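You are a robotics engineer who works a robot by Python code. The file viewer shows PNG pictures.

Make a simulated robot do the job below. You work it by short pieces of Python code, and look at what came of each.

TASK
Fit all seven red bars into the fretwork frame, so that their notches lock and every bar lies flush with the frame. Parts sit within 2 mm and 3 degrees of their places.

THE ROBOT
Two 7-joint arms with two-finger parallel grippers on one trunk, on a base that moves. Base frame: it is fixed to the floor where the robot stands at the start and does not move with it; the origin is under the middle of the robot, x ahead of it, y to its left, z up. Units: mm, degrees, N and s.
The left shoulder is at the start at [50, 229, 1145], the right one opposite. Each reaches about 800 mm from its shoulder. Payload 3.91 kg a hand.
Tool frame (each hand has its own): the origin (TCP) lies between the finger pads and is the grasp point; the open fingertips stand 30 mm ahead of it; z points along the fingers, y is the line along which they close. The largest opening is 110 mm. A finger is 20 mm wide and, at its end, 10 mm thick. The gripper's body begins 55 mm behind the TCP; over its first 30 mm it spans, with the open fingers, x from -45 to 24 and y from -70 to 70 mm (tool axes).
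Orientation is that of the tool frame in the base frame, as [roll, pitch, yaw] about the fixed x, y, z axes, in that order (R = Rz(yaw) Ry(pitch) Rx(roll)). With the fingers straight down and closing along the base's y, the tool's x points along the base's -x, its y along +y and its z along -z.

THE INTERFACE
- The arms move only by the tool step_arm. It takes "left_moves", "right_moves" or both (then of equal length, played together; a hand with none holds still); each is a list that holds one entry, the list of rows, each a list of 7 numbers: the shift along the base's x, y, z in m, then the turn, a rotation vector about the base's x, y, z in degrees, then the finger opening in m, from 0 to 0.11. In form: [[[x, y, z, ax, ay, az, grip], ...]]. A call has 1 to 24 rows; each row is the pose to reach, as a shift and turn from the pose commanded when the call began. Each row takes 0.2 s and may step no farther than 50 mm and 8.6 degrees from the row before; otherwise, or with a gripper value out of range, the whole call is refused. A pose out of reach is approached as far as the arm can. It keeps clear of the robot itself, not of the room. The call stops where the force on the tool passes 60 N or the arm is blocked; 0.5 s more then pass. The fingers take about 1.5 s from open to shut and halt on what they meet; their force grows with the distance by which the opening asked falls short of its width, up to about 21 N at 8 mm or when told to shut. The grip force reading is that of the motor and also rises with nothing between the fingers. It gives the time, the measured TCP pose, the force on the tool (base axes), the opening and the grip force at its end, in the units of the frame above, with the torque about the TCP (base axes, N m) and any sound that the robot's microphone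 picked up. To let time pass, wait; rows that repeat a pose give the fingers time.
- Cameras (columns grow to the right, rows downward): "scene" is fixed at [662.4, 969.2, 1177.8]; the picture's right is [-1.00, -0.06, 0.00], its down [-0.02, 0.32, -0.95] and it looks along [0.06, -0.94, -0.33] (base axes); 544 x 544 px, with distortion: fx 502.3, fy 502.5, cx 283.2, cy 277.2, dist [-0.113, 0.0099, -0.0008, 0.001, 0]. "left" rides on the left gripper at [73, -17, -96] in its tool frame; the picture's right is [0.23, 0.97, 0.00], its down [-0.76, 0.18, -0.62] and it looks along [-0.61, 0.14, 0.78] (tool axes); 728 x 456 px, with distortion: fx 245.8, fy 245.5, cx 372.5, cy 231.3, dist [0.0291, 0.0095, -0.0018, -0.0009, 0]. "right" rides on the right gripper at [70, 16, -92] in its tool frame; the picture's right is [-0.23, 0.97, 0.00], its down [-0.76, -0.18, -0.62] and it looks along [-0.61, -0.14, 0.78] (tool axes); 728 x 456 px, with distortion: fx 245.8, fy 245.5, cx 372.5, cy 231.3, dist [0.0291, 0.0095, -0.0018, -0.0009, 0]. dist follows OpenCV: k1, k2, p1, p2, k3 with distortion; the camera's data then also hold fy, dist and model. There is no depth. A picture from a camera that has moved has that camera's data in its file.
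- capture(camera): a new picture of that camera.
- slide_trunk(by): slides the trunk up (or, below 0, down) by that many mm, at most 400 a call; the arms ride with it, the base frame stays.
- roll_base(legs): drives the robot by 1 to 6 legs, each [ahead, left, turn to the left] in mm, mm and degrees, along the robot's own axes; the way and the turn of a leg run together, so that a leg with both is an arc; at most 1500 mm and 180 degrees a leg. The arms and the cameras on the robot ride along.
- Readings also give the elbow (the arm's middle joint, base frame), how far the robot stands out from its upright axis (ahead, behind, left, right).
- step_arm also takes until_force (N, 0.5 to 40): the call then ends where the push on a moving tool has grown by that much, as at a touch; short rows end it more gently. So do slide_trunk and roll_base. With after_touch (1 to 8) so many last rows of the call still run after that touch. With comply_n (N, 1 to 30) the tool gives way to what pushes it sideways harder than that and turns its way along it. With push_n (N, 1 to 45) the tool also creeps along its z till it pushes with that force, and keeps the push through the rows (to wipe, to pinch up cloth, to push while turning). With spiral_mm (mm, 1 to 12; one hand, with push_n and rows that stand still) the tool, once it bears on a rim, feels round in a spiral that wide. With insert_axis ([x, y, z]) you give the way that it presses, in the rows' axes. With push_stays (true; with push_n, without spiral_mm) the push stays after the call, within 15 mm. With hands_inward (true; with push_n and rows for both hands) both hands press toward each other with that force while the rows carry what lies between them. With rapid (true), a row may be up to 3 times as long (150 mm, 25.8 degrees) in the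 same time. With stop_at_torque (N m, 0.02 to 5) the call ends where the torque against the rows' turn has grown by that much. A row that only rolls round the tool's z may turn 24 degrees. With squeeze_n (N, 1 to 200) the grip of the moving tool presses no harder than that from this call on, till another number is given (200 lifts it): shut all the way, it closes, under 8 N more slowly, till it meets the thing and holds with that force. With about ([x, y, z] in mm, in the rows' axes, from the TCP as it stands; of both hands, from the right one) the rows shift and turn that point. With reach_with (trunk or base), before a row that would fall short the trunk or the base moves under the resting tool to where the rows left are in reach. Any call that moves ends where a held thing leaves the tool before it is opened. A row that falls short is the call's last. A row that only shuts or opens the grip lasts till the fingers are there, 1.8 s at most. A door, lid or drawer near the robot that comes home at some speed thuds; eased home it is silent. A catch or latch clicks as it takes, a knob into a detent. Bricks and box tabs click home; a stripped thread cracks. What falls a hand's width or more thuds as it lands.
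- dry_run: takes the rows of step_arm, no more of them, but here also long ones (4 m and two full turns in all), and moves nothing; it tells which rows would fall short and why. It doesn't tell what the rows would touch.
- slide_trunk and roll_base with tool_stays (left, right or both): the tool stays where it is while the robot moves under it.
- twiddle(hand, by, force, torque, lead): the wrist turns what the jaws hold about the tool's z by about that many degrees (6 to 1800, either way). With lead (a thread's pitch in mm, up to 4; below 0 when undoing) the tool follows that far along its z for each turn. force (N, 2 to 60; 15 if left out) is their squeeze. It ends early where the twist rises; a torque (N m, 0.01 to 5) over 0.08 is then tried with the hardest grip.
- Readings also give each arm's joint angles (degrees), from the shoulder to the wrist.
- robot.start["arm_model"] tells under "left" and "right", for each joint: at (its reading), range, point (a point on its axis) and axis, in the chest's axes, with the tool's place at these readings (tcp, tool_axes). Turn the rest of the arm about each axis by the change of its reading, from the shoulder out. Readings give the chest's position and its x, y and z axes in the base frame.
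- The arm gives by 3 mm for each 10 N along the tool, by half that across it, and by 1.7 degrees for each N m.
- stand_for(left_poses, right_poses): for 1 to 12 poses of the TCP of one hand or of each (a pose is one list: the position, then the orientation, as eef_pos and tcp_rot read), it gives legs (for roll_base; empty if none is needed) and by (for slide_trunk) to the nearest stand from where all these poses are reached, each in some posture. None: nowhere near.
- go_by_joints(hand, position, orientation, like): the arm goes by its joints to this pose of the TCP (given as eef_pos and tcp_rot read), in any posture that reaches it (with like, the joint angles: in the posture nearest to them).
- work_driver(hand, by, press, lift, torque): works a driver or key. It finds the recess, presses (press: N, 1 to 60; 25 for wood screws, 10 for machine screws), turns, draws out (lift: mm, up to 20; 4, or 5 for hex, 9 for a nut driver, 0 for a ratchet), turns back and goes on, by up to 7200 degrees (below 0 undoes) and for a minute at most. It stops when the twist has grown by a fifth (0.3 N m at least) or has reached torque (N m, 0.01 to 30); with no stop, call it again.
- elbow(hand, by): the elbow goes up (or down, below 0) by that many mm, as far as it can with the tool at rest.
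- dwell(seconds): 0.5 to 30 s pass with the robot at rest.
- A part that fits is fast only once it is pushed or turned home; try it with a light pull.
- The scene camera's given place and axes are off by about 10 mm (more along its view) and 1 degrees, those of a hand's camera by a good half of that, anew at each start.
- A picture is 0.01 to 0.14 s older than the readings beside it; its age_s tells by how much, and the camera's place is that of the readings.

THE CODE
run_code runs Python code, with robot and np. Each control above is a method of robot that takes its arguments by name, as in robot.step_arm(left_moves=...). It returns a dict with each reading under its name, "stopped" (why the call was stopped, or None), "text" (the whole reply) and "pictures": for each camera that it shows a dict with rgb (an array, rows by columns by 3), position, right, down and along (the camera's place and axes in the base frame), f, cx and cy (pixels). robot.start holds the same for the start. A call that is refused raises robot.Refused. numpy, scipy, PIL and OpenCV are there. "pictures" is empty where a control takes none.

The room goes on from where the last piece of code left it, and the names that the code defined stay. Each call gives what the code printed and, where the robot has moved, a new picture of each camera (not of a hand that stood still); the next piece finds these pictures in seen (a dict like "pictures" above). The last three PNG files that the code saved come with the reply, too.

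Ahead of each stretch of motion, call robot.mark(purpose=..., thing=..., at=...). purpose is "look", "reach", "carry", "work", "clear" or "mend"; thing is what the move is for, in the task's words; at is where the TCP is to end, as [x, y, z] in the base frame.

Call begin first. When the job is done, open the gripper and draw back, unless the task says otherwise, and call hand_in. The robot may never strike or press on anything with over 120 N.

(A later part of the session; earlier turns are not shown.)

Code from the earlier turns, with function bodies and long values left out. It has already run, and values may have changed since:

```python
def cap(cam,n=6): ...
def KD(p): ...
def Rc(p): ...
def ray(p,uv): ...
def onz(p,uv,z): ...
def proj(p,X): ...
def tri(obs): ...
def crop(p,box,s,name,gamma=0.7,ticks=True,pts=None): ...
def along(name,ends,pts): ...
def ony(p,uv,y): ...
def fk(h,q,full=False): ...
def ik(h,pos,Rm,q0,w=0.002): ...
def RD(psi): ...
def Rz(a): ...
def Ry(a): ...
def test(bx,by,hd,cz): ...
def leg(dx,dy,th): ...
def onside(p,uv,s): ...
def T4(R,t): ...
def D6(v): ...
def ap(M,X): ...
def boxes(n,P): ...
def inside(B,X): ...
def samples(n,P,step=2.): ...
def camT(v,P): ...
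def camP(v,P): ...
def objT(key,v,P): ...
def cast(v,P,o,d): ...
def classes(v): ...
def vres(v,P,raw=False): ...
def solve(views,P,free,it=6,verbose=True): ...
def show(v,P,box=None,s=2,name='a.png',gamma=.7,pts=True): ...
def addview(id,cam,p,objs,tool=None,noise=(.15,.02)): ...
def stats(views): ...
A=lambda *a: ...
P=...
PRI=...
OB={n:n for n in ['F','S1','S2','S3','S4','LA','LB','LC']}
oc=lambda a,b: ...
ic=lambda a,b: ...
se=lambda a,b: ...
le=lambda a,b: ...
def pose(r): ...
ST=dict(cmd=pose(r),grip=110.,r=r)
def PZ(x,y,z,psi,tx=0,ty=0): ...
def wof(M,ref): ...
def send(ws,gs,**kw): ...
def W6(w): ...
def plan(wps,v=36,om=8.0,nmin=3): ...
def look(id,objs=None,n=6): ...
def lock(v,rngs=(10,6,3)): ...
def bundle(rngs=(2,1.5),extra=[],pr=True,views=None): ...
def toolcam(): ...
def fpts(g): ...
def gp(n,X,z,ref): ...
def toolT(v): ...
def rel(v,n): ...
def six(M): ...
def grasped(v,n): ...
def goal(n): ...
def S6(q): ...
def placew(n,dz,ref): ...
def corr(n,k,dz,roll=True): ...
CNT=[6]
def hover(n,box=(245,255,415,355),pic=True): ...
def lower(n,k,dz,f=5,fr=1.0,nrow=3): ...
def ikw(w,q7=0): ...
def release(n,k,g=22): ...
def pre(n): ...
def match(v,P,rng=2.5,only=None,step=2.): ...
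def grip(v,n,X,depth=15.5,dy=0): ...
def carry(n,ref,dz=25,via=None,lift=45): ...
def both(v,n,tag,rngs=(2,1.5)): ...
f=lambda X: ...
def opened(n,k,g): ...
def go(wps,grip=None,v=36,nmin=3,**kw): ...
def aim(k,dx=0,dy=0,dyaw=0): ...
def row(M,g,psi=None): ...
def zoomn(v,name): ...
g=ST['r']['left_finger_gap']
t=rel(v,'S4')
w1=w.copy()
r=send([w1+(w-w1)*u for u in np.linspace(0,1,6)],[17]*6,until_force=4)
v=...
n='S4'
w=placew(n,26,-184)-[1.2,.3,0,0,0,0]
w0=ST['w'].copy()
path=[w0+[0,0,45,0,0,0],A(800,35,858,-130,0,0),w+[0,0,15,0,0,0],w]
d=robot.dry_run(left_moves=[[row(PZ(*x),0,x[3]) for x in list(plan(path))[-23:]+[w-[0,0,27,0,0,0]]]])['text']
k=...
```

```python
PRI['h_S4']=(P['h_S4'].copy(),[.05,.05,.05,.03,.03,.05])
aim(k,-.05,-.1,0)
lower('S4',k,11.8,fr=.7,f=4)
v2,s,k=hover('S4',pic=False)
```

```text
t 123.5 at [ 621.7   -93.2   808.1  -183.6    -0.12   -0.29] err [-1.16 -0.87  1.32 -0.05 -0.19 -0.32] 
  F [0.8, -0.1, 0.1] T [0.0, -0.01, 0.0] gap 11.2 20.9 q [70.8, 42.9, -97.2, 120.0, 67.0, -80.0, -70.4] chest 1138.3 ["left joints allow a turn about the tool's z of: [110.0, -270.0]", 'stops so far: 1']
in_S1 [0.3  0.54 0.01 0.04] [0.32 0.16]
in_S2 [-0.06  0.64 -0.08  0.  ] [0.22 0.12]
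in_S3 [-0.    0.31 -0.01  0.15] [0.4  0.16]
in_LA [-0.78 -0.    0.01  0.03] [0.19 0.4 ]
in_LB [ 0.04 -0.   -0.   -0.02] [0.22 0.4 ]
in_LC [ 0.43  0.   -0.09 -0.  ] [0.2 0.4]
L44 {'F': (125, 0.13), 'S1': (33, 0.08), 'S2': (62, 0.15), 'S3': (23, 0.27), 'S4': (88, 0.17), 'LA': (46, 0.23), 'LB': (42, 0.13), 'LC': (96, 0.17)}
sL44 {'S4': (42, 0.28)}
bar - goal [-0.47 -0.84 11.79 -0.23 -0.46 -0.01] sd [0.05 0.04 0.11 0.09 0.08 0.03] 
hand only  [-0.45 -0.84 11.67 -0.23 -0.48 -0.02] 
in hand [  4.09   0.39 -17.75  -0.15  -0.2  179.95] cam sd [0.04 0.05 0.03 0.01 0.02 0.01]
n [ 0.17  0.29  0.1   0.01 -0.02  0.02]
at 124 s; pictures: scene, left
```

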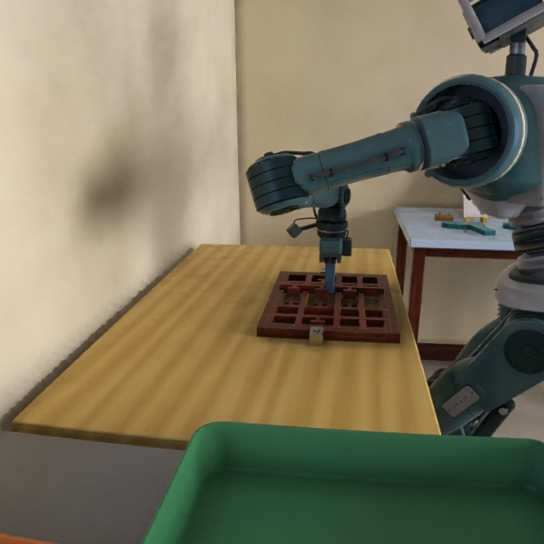

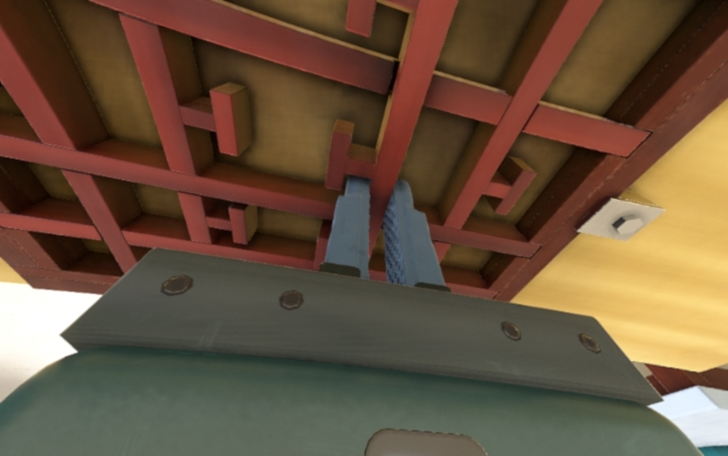

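```python
aim(k,-.15,-.05,0);P[k][4]*=.7
lower('S4',k,11.0,fr=.65,f=4,nrow=1)
v2,s,k=hover('S4',pic=False)
```

```text
t 124.1 at [ 624.    -92.5   806.8  -183.5    -0.08    0.31] err [ 0.84 -0.66  0.76  0.04 -0.16  0.06] 
  F [-0.1, 0.3, -0.5] T [-0.03, -0.02, -0.04] gap 11.2 21.5 q [70.7, 43.2, -97.1, 119.9, 67.5, -79.7, -70.9] chest 1138.3 ["left joints allow a turn about the tool's z of: [100.0, -270.0]", 'stops so far: 1']
in_S1 [ 0.49  0.5  -0.    0.04] [0.23 0.16]
in_S2 [-0.01  0.6  -0.08  0.  ] [0.22 0.12]
in_S3 [-0.    0.26 -0.03  0.16] [0.4  0.16]
in_LA [-0.83 -0.    0.01  0.1 ] [0.18 0.4 ]
in_LB [-0.03  0.   -0.   -0.02] [0.22 0.4 ]
in_LC [ 0.31 -0.   -0.09 -0.01] [0.19 0.4 ]
L45 {'F': (126, 0.07), 'S1': (37, 0.07), 'S2': (60, 0.13), 'S3': (26, 0.32), 'S4': (83, 0.17), 'LA': (47, 0.27), 'LB': (42, 0.13), 'LC': (96, 0.25)}
sL45 {'S4': (41, 0.17)}
bar - goal [-0.55  0.24 11.54 -0.27  0.08  0.06] sd [0.05 0.04 0.12 0.09 0.08 0.03] 
hand only  [-0.55  0.24 11.4  -0.26  0.04  0.04] 
in hand [  4.11   0.4  -17.75  -0.15  -0.2  179.95] cam sd [0.04 0.05 0.03 0.01 0.02 0.01]
n [ 0.69  1.27  0.43 -0.01 -0.09 -0.03]
at 124 s; pictures: scene
```

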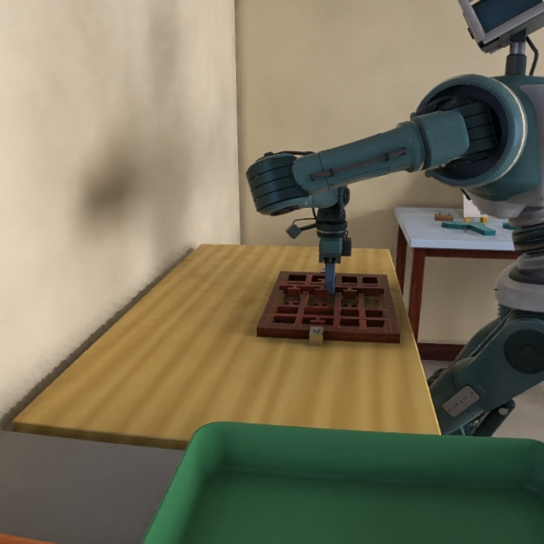

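```python
aim(k,-.15,.1,0);P[k][4]=0
lower('S4',k,-1.2,fr=.8,f=5,nrow=8)
v2,s,k=hover('S4')
```

```text
t 125.8 at [ 623.7   -92.6   804.4  -183.6    -0.01   -0.1 ] err [ 0.23 -0.63 11.03 -0.02 -0.09 -0.34] 
  F [0.4, 0.2, 0.0] T [0.0, 0.0, 0.01] gap 11.2 21.2 q [70.3, 43.1, -97.3, 119.7, 66.7, -79.5, -70.8] chest 1138.2 ["left joints allow a turn about the tool's z of: [100.0, -270.0]", 'stops so far: 1', "stopped in row 6 (left hand): the force on the tool changed by as much as was asked; the commanded pose now lies on the row's line, as far along as the tool got"]
in_S1 [0.33 0.5  0.01 0.01] [0.26 0.15]
in_S2 [ 0.08  0.61 -0.07  0.  ] [0.22 0.12]
in_S3 [-0.    0.28 -0.02  0.22] [0.4  0.16]
in_LA [-0.79 -0.    0.01  0.12] [0.18 0.4 ]
in_LB [-0.05  0.   -0.01 -0.01] [0.21 0.4 ]
in_LC [ 0.3   0.   -0.09 -0.01] [0.19 0.4 ]
L46 {'F': (123, 0.08), 'S1': (33, 0.07), 'S2': (70, 0.14), 'S3': (28, 0.27), 'S4': (85, 0.14), 'LA': (45, 0.34), 'LB': (42, 0.13), 'LC': (91, 0.17)}
sL46 {'S4': (24, 0.12)}
bar - goal [-0.15  0.15  8.52 -0.22 -0.36 -0.01] sd [0.05 0.04 0.12 0.09 0.08 0.03] 
hand only  [-0.14  0.13  8.26 -0.24 -0.33 -0.02] 
in hand [  4.13   0.39 -17.72  -0.14  -0.21 179.93] cam sd [0.04 0.05 0.03 0.01 0.02 0.01]
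n [ 1.1  -0.22 -0.75 -0.06  0.01  0.  ]
at 126 s; pictures: scene, left, a.png, b.png
```

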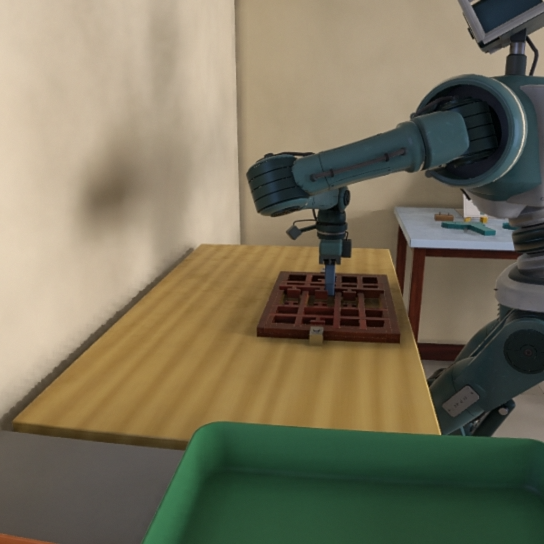

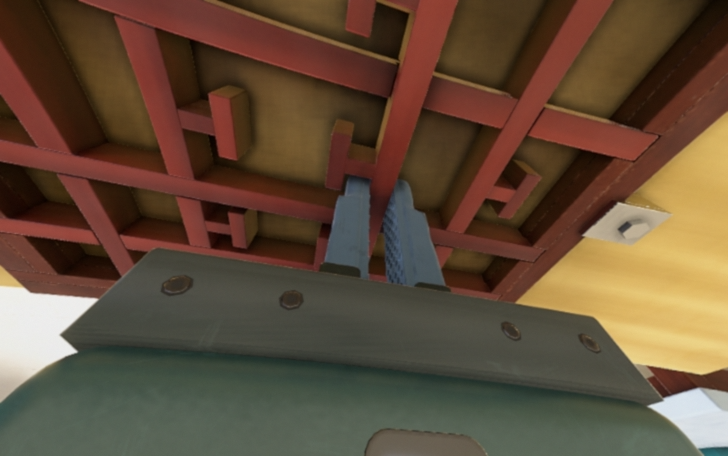

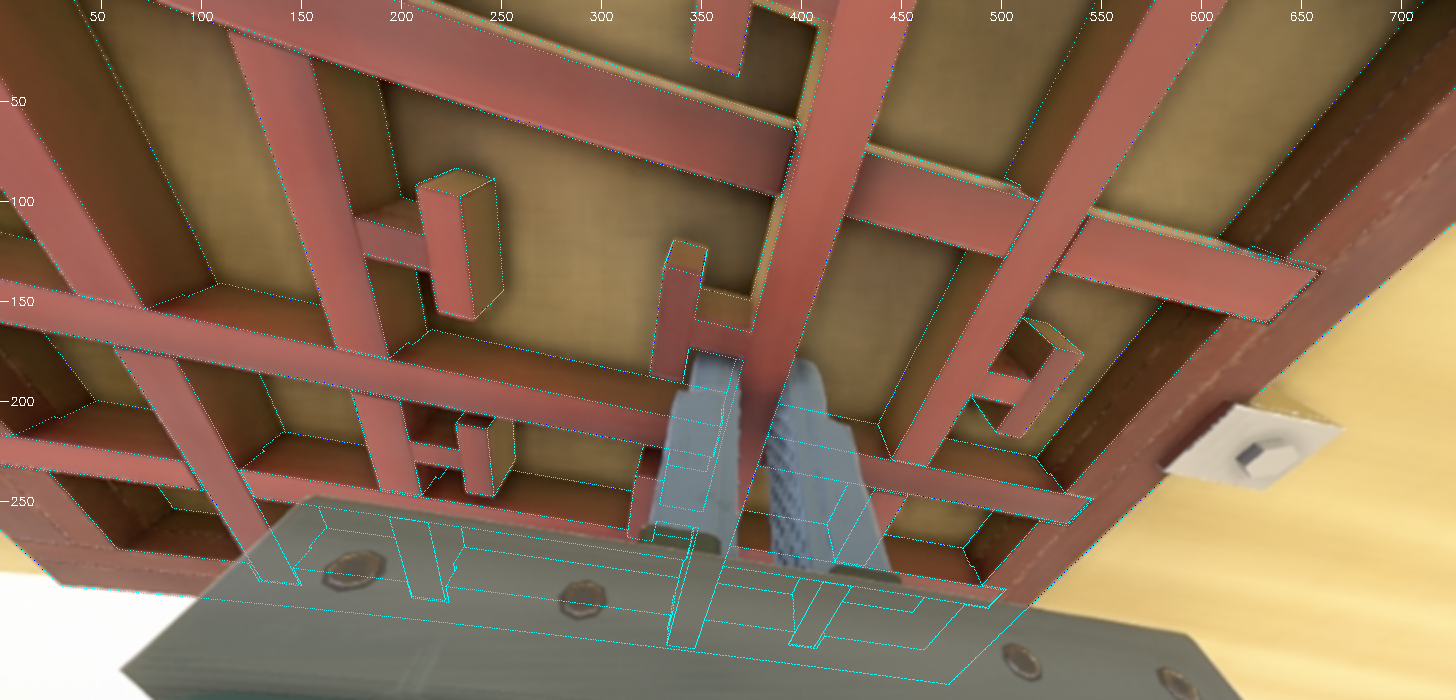

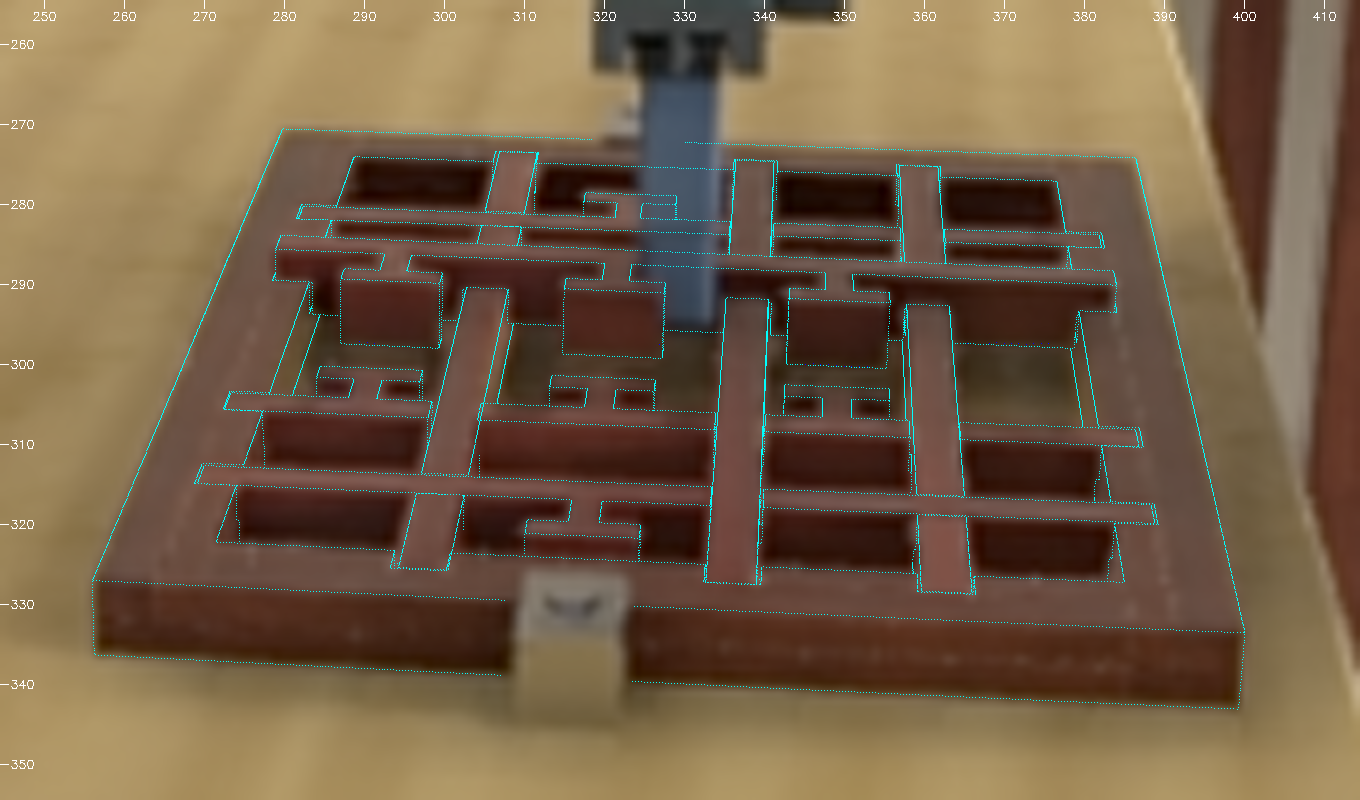

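```python
w0=ST['w'].copy();ex=Rz(P['F'][2])[:,0]
robot.mark(purpose='work',thing='last short red bar',at=list(map(float,w0[:3]-[0,0,9])))
ws=[w0+[*(ex*dx-[0,0,dz]),0,0,0] for dx,dz in [(-.4,.1),(-.75,.6),(-.9,1.3),(-.8,2.4),(-.5,4),(-.3,5.8),(-.2,7.6),(-.2,9),(-.2,10)]]
send(ws,[0]*len(ws),until_force=7)
v2,s,k=hover('S4')
```

```text
t 127.8 at [ 622.8   -91.7   795.3  -183.6    -0.19    0.11] err [-0.7   0.89  0.9   0.   -0.19  0.21] 
  F [0.7, 0.9, 3.4] T [0.03, 0.2, -0.05] gap 11.2 20.8 q [69.4, 42.8, -97.8, 118.7, 66.0, -78.7, -71.2] chest 1138.3 ["left joints allow a turn about the tool's z of: [110.0, -270.0]", 'stops so far: 1']
in_S1 [ 0.42  0.52 -0.    0.06] [0.24 0.15]
in_S2 [ 0.06  0.56 -0.1   0.  ] [0.21 0.13]
in_S3 [-0.    0.45 -0.02  0.18] [0.4  0.16]
in_LA [-0.55 -0.    0.01  0.15] [0.18 0.4 ]
in_LB [-0.02 -0.    0.    0.02] [0.22 0.4 ]
in_LC [ 0.12 -0.   -0.13 -0.1 ] [0.19 0.4 ]
L47 {'F': (104, 0.08), 'S1': (31, 0.08), 'S2': (87, 0.17), 'S3': (30, 0.26), 'S4': (59, 0.19), 'LA': (47, 0.28), 'LB': (41, 0.13), 'LC': (96, 0.24)}
sL47 {'S4': (16, 0.05)}
bar - goal [-0.3  -0.01 -0.07 -0.16 -0.11 -0.09] sd [0.05 0.04 0.13 0.1  0.09 0.04] 
hand only  [-0.27 -0.03 -0.27 -0.15 -0.08 -0.09] 
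in hand [  4.13   0.4  -17.73  -0.15  -0.2  179.9 ] cam sd [0.04 0.05 0.03 0.01 0.02 0.01]
n [ 0.03 -0.14 -0.87  0.06  0.09 -0.04]
at 128 s; pictures: scene, left, a.png, b.png
```

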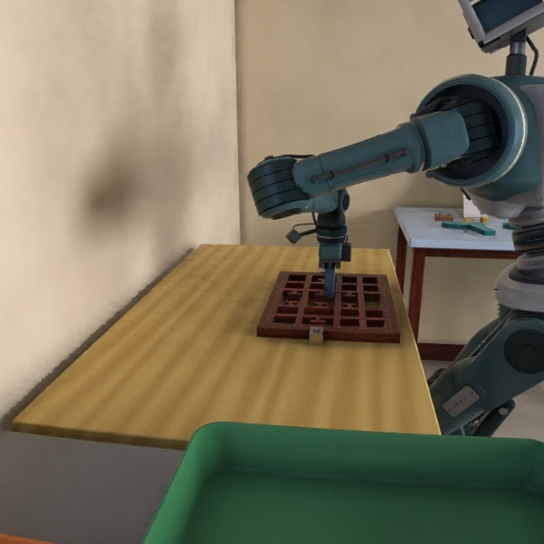

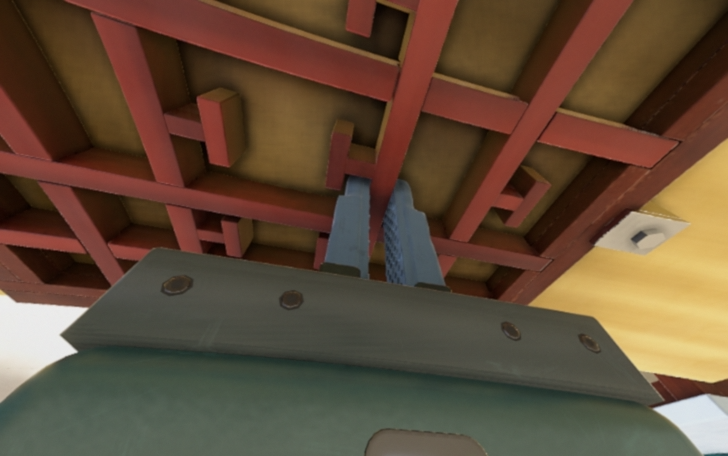

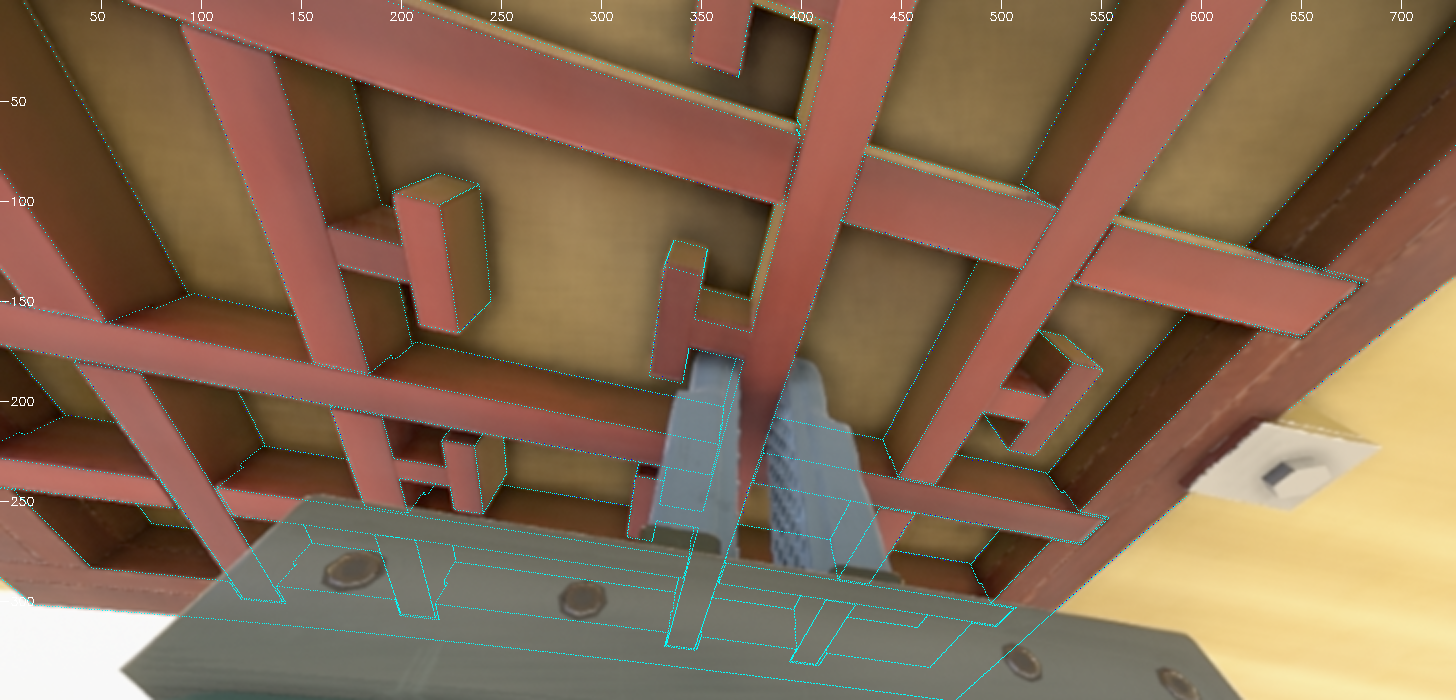

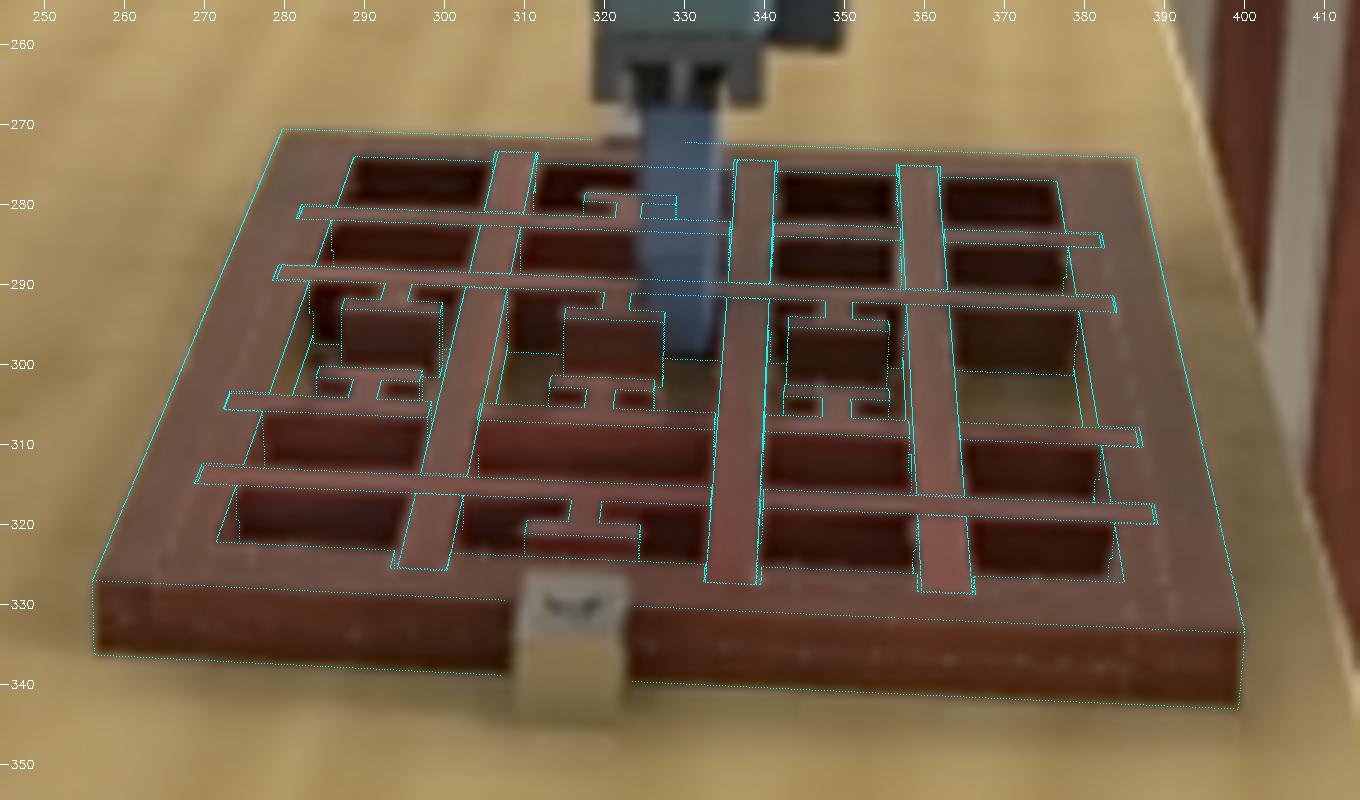

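```python
w0=ST['w'].copy()
robot.mark(purpose='work',thing='last short red bar',at=list(map(float,w0[:3]-[0,0,2.5])))
r=send([w0-[0,0,1.3,0,0,0],w0-[0,0,2.6,0,0,0]],[0,0])
v2,s,k=hover('S4',pic=False)
robot.mark(purpose='clear',thing='last short red bar',at=list(map(float,w0[:3]+[0,0,22])))
w1=w0+[0,.3,.8,0,0,0]
send([w1,w1],[0,15])
r=send([w1+[0,0,z,0,0,0] for z in (3,7,12,17,22)],[15]*5,until_force=4)
P['in_S4']=goal('S4');OB['S4']='in_S4'
```

```text
t 128.4 at [ 622.8   -91.7   795.3  -183.6    -0.19    0.11] err [-0.7   0.89  3.5   0.   -0.19  0.21] 
  F [-0.1, 1.9, 10.1] T [0.16, 0.06, 0.03] gap 11.2 21.1 q [69.4, 42.7, -97.8, 118.6, 66.0, -78.6, -71.3] chest 1138.4 ["left joints allow a turn about the tool's z of: [110.0, -270.0]", 'stops so far: 1']
in_S1 [0.41 0.5  0.   0.09] [0.23 0.15]
in_S2 [ 0.12  0.55 -0.1  -0.02] [0.21 0.13]
in_S3 [-0.    0.46 -0.02  0.17] [0.4  0.17]
in_LA [-0.6  -0.    0.01  0.08] [0.18 0.4 ]
in_LB [ 0.01 -0.   -0.01  0.  ] [0.22 0.4 ]
in_LC [ 0.11 -0.   -0.12 -0.08] [0.19 0.4 ]
L48 {'F': (104, 0.07), 'S1': (33, 0.13), 'S2': (85, 0.16), 'S3': (29, 0.27), 'S4': (60, 0.18), 'LA': (47, 0.36), 'LB': (41, 0.17), 'LC': (97, 0.18)}
sL48 {'S4': (16, 0.16)}
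bar - goal [-0.36 -0.06 -0.07 -0.15 -0.11 -0.11] sd [0.05 0.04 0.14 0.1  0.09 0.04] 
hand only  [-0.31 -0.09 -0.28 -0.15 -0.09 -0.11] 
in hand [  4.12   0.4  -17.73  -0.15  -0.2  179.9 ] cam sd [0.04 0.05 0.03 0.01 0.02 0.01]
n [-0.04 -0.12 -0.86  0.06  0.07 -0.03]
t 129.2 at [ 623.5   -91.7   794.3  -183.6    -0.19    0.11] err [-0.    0.59 -0.9   0.   -0.19  0.21] 
  F [-1.9, -0.1, 0.8] T [0.0, 0.0, -0.03] gap 15.3 0.1 q [69.3, 42.7, -97.8, 118.6, 65.8, -78.6, -71.2] chest 1138.2 ["left joints allow a turn about the tool's z of: [110.0, -270.0]", 'stops so far: 1']
t 130.7 at [ 623.2   -92.1   816.   -183.6    -0.19    0.11] err [-0.3   0.19 -1.2   0.   -0.19  0.21] 
  F [-0.4, 1.1, -0.8] T [-0.01, 0.02, 0.0] gap 15.3 0.0 q [71.3, 43.5, -96.2, 120.8, 68.5, -80.9, -70.9] chest 1138.3 ["left joints allow a turn about the tool's z of: [100.0, -260.0]", 'stops so far: 1']
at 131 s; pictures: scene, left
```

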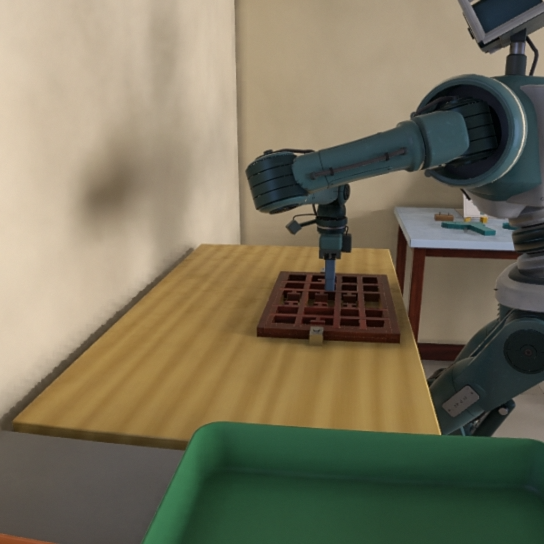

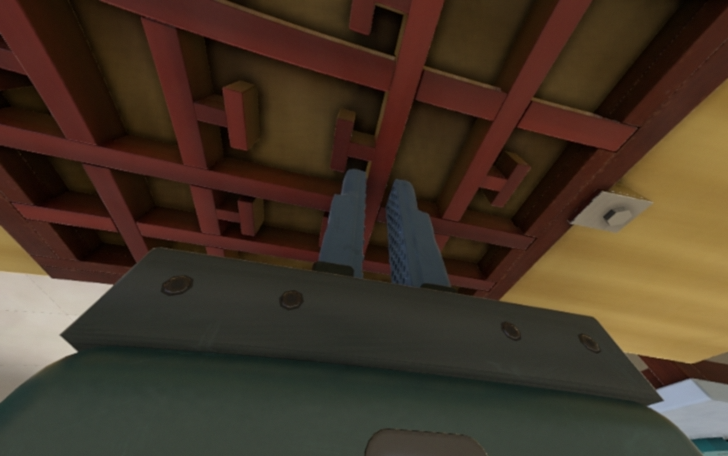

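```python
robot.mark(purpose='clear',thing='fretwork frame',at=[700,-75,985])
go([ST['w']+[4,0,35,0,0,0],A(700,-75,985,-183.6,0,0)],grip=110)
v=look('Lend');PRI['n_Lend']=(0,[1,1,1,.1,.1,.1]);lock(v,(4,3,2))
s=dict(id='send',cam='scene',p=cap('scene',10),objs=dict(OB),strict=False)
ins=[x for x in OB.values() if x[:3]=='in_']
for x in ins: PRI[x]=(goal(x[3:]),[1,1,2,.3,1,1])
for g in (2,1.5):
    match(v,P,g);match(s,P,1.5);sd=solve([v,s],P,['n_Lend']+ins)
for x in ins: print(x,P[x]-goal(x[3:]),sd[x])
stats([v,s])
crop(v['p'],(150,0,620,300),3,'a.png');crop(s['p'],(245,255,415,355),8,'b.png');crop(cap('right',6),(620,20,728,220),5,'c.png')
```

```text
t 132.4 at [ 699.4  -73.9  983.3 -183.6    0.    -0. ] err [-0.6  1.1 -1.7  0.   0.   0. ] 
  F [0.1, 0.8, -0.3] T [0.0, 0.02, 0.03] gap 109.9 0.0 q [90.4, 51.6, -83.1, 116.8, 93.6, -96.4, -85.2] chest 1136.0 ["left joints allow a turn about the tool's z of: [80.0, -250.0]", 'stops so far: 1']
Lend own offset [ 3.36 -0.67  0.05  0.05  0.11 -0.06]
in_S1 [ 0.15  1.22 -1.2   0.01  1.45  0.21] [0.82 0.16 0.53 0.3  0.38 0.11]
in_S2 [-0.04  0.01  0.2  -0.02  0.02  0.16] [0.75 0.51 1.37 0.3  0.94 0.33]
in_S3 [-0.    0.26  0.13  0.03  0.03  0.16] [1.   0.72 1.7  0.3  0.94 0.5 ]
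in_S4 [ 0.37 -0.13 -0.46 -0.   -0.16  0.08] [0.75 0.19 0.76 0.3  0.52 0.13]
in_LA [ 0.58 -0.47  2.71 -0.53 -0.83 -0.32] [0.3  0.34 0.89 0.28 0.74 0.25]
in_LB [ 0.59 -0.   -0.14  0.07 -0.52 -0.34] [0.71 1.   0.97 0.29 0.76 0.56]
in_LC [ 1.12 -0.01  0.8   0.08 -0.31 -0.22] [0.52 1.   0.94 0.28 0.78 0.44]
Lend {'F': (433, 0.12), 'S1': (49, 0.12), 'S2': (41, 0.12), 'S3': (18, 0.11), 'S4': (51, 0.16), 'LA': (127, 0.26), 'LB': (127, 0.17), 'LC': (116, 0.13)}
send {'F': (471, 0.08), 'S1': (19, 0.13), 'S4': (23, 0.08), 'LA': (8, 0.45), 'LB': (9, 1.04), 'LC': (18, 0.73)}
at 132 s; pictures: scene, left, a.png, b.png, c.png
```

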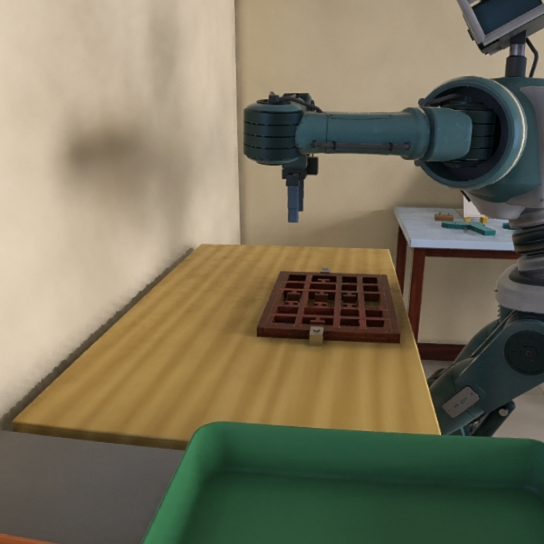

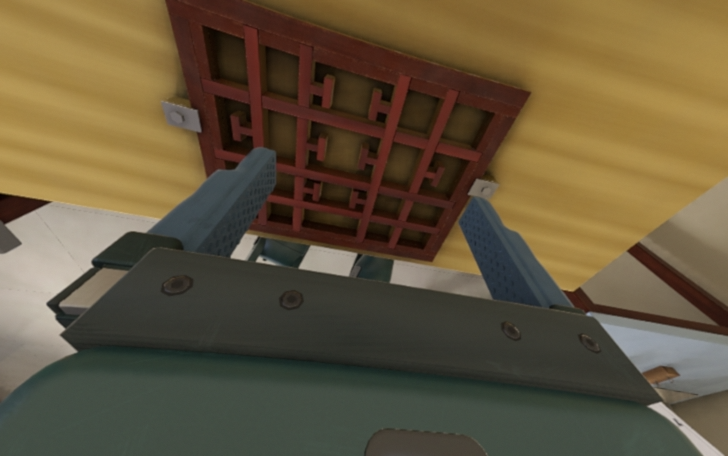

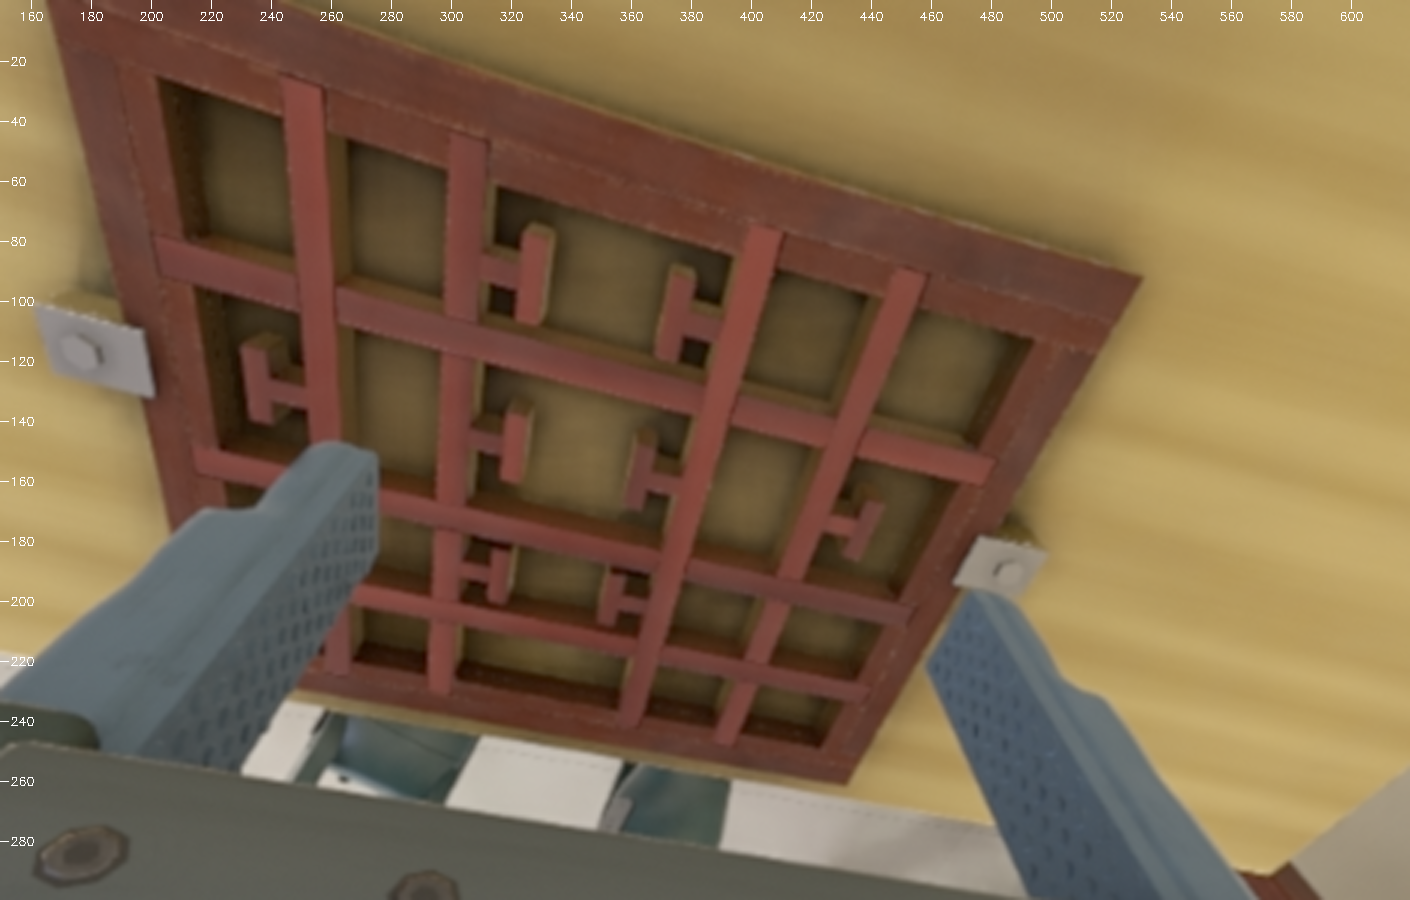

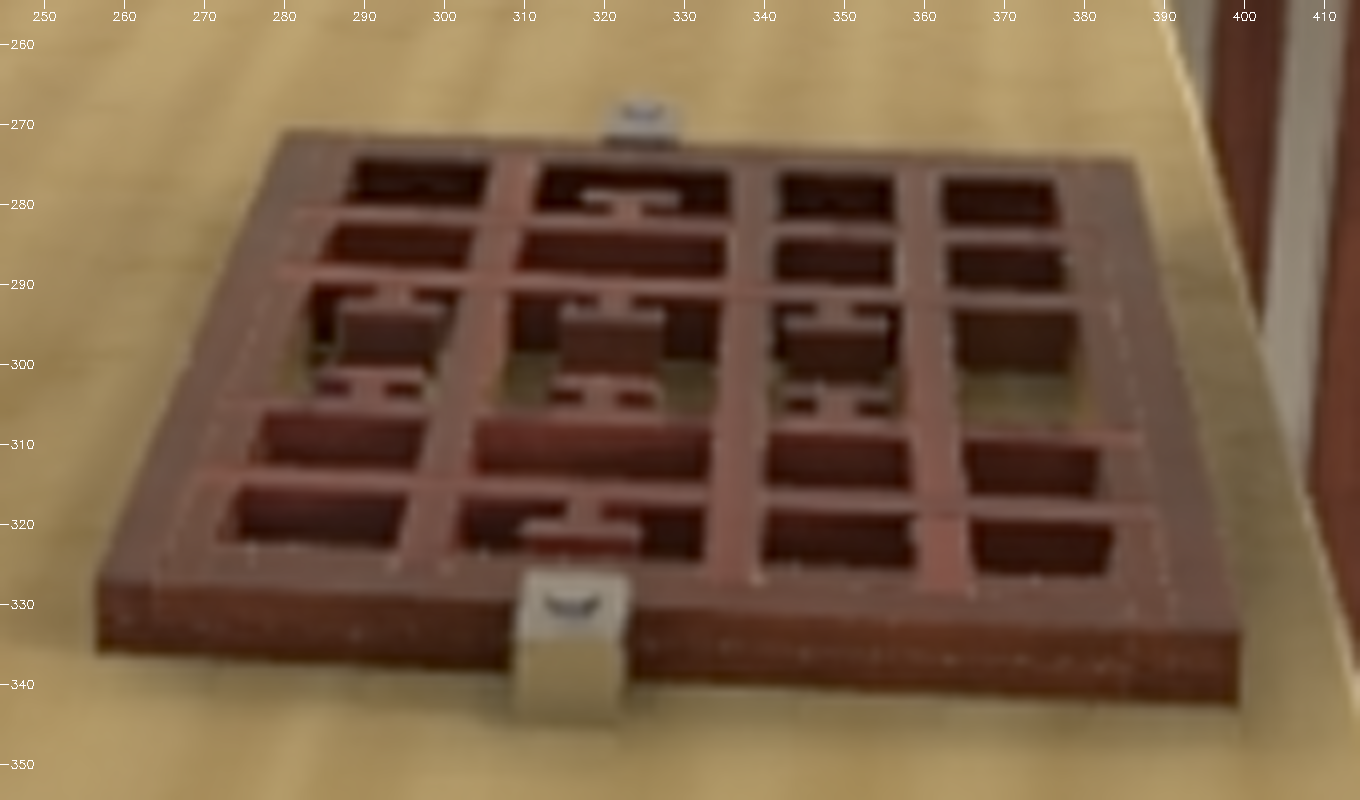

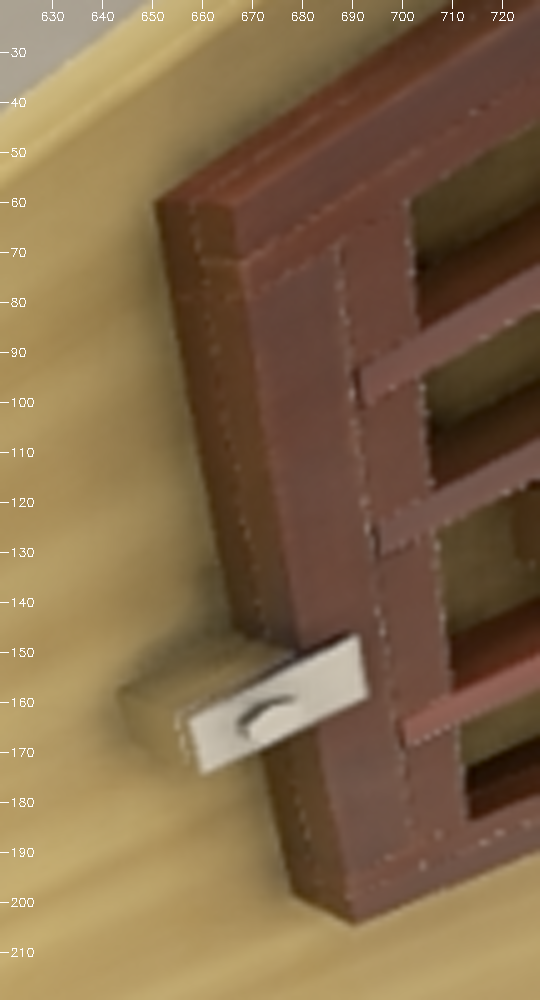

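```python
for x in ins: P[x][:]=goal(x[3:])
show(s,P,(250,265,405,345),9,name='a.png',pts=False)
crop(s['p'],(280,266,330,334),14,'b.png')
```

```text
at 132 s; pictures: a.png, b.png
```

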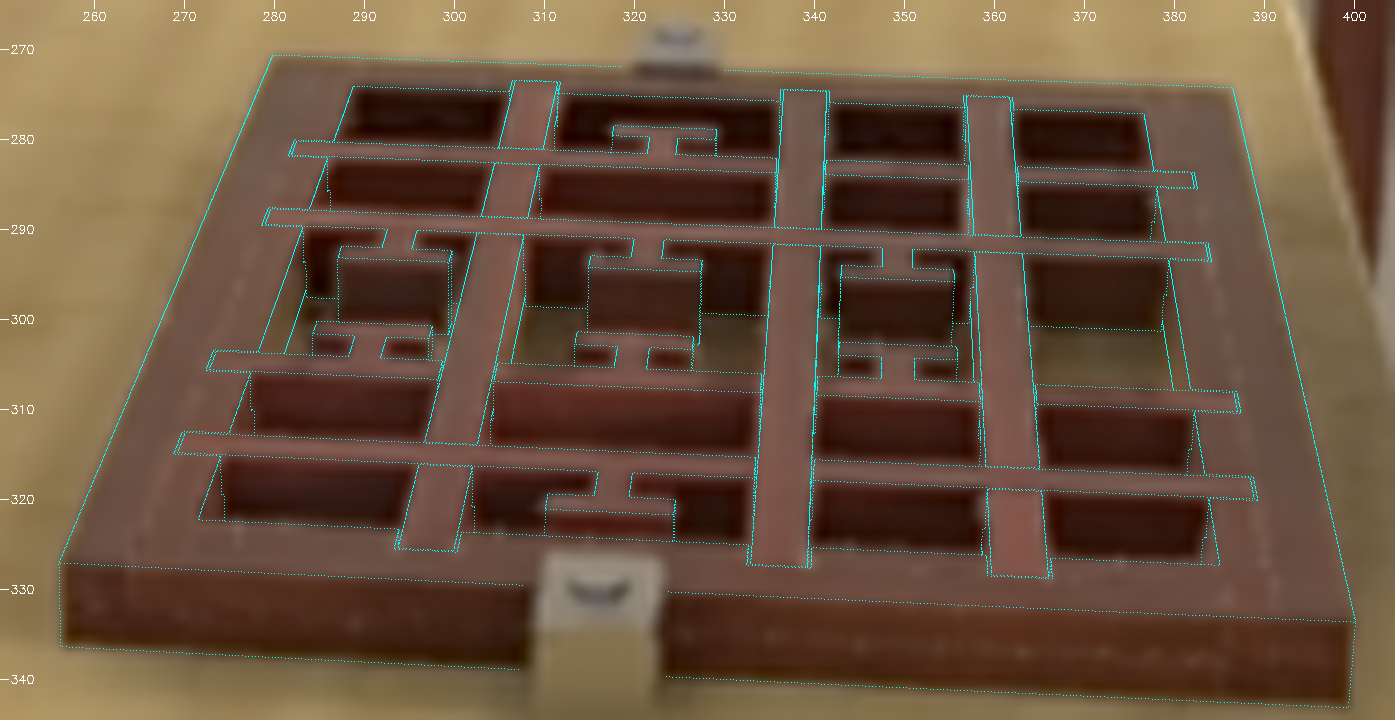

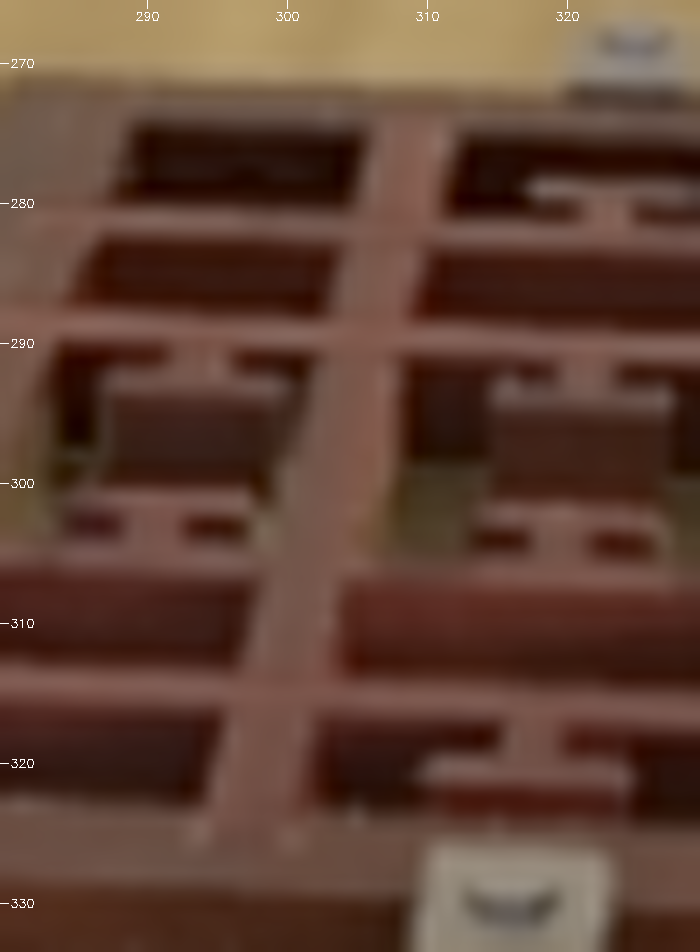

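Request:
hand_in()

```text
Handed in.
```

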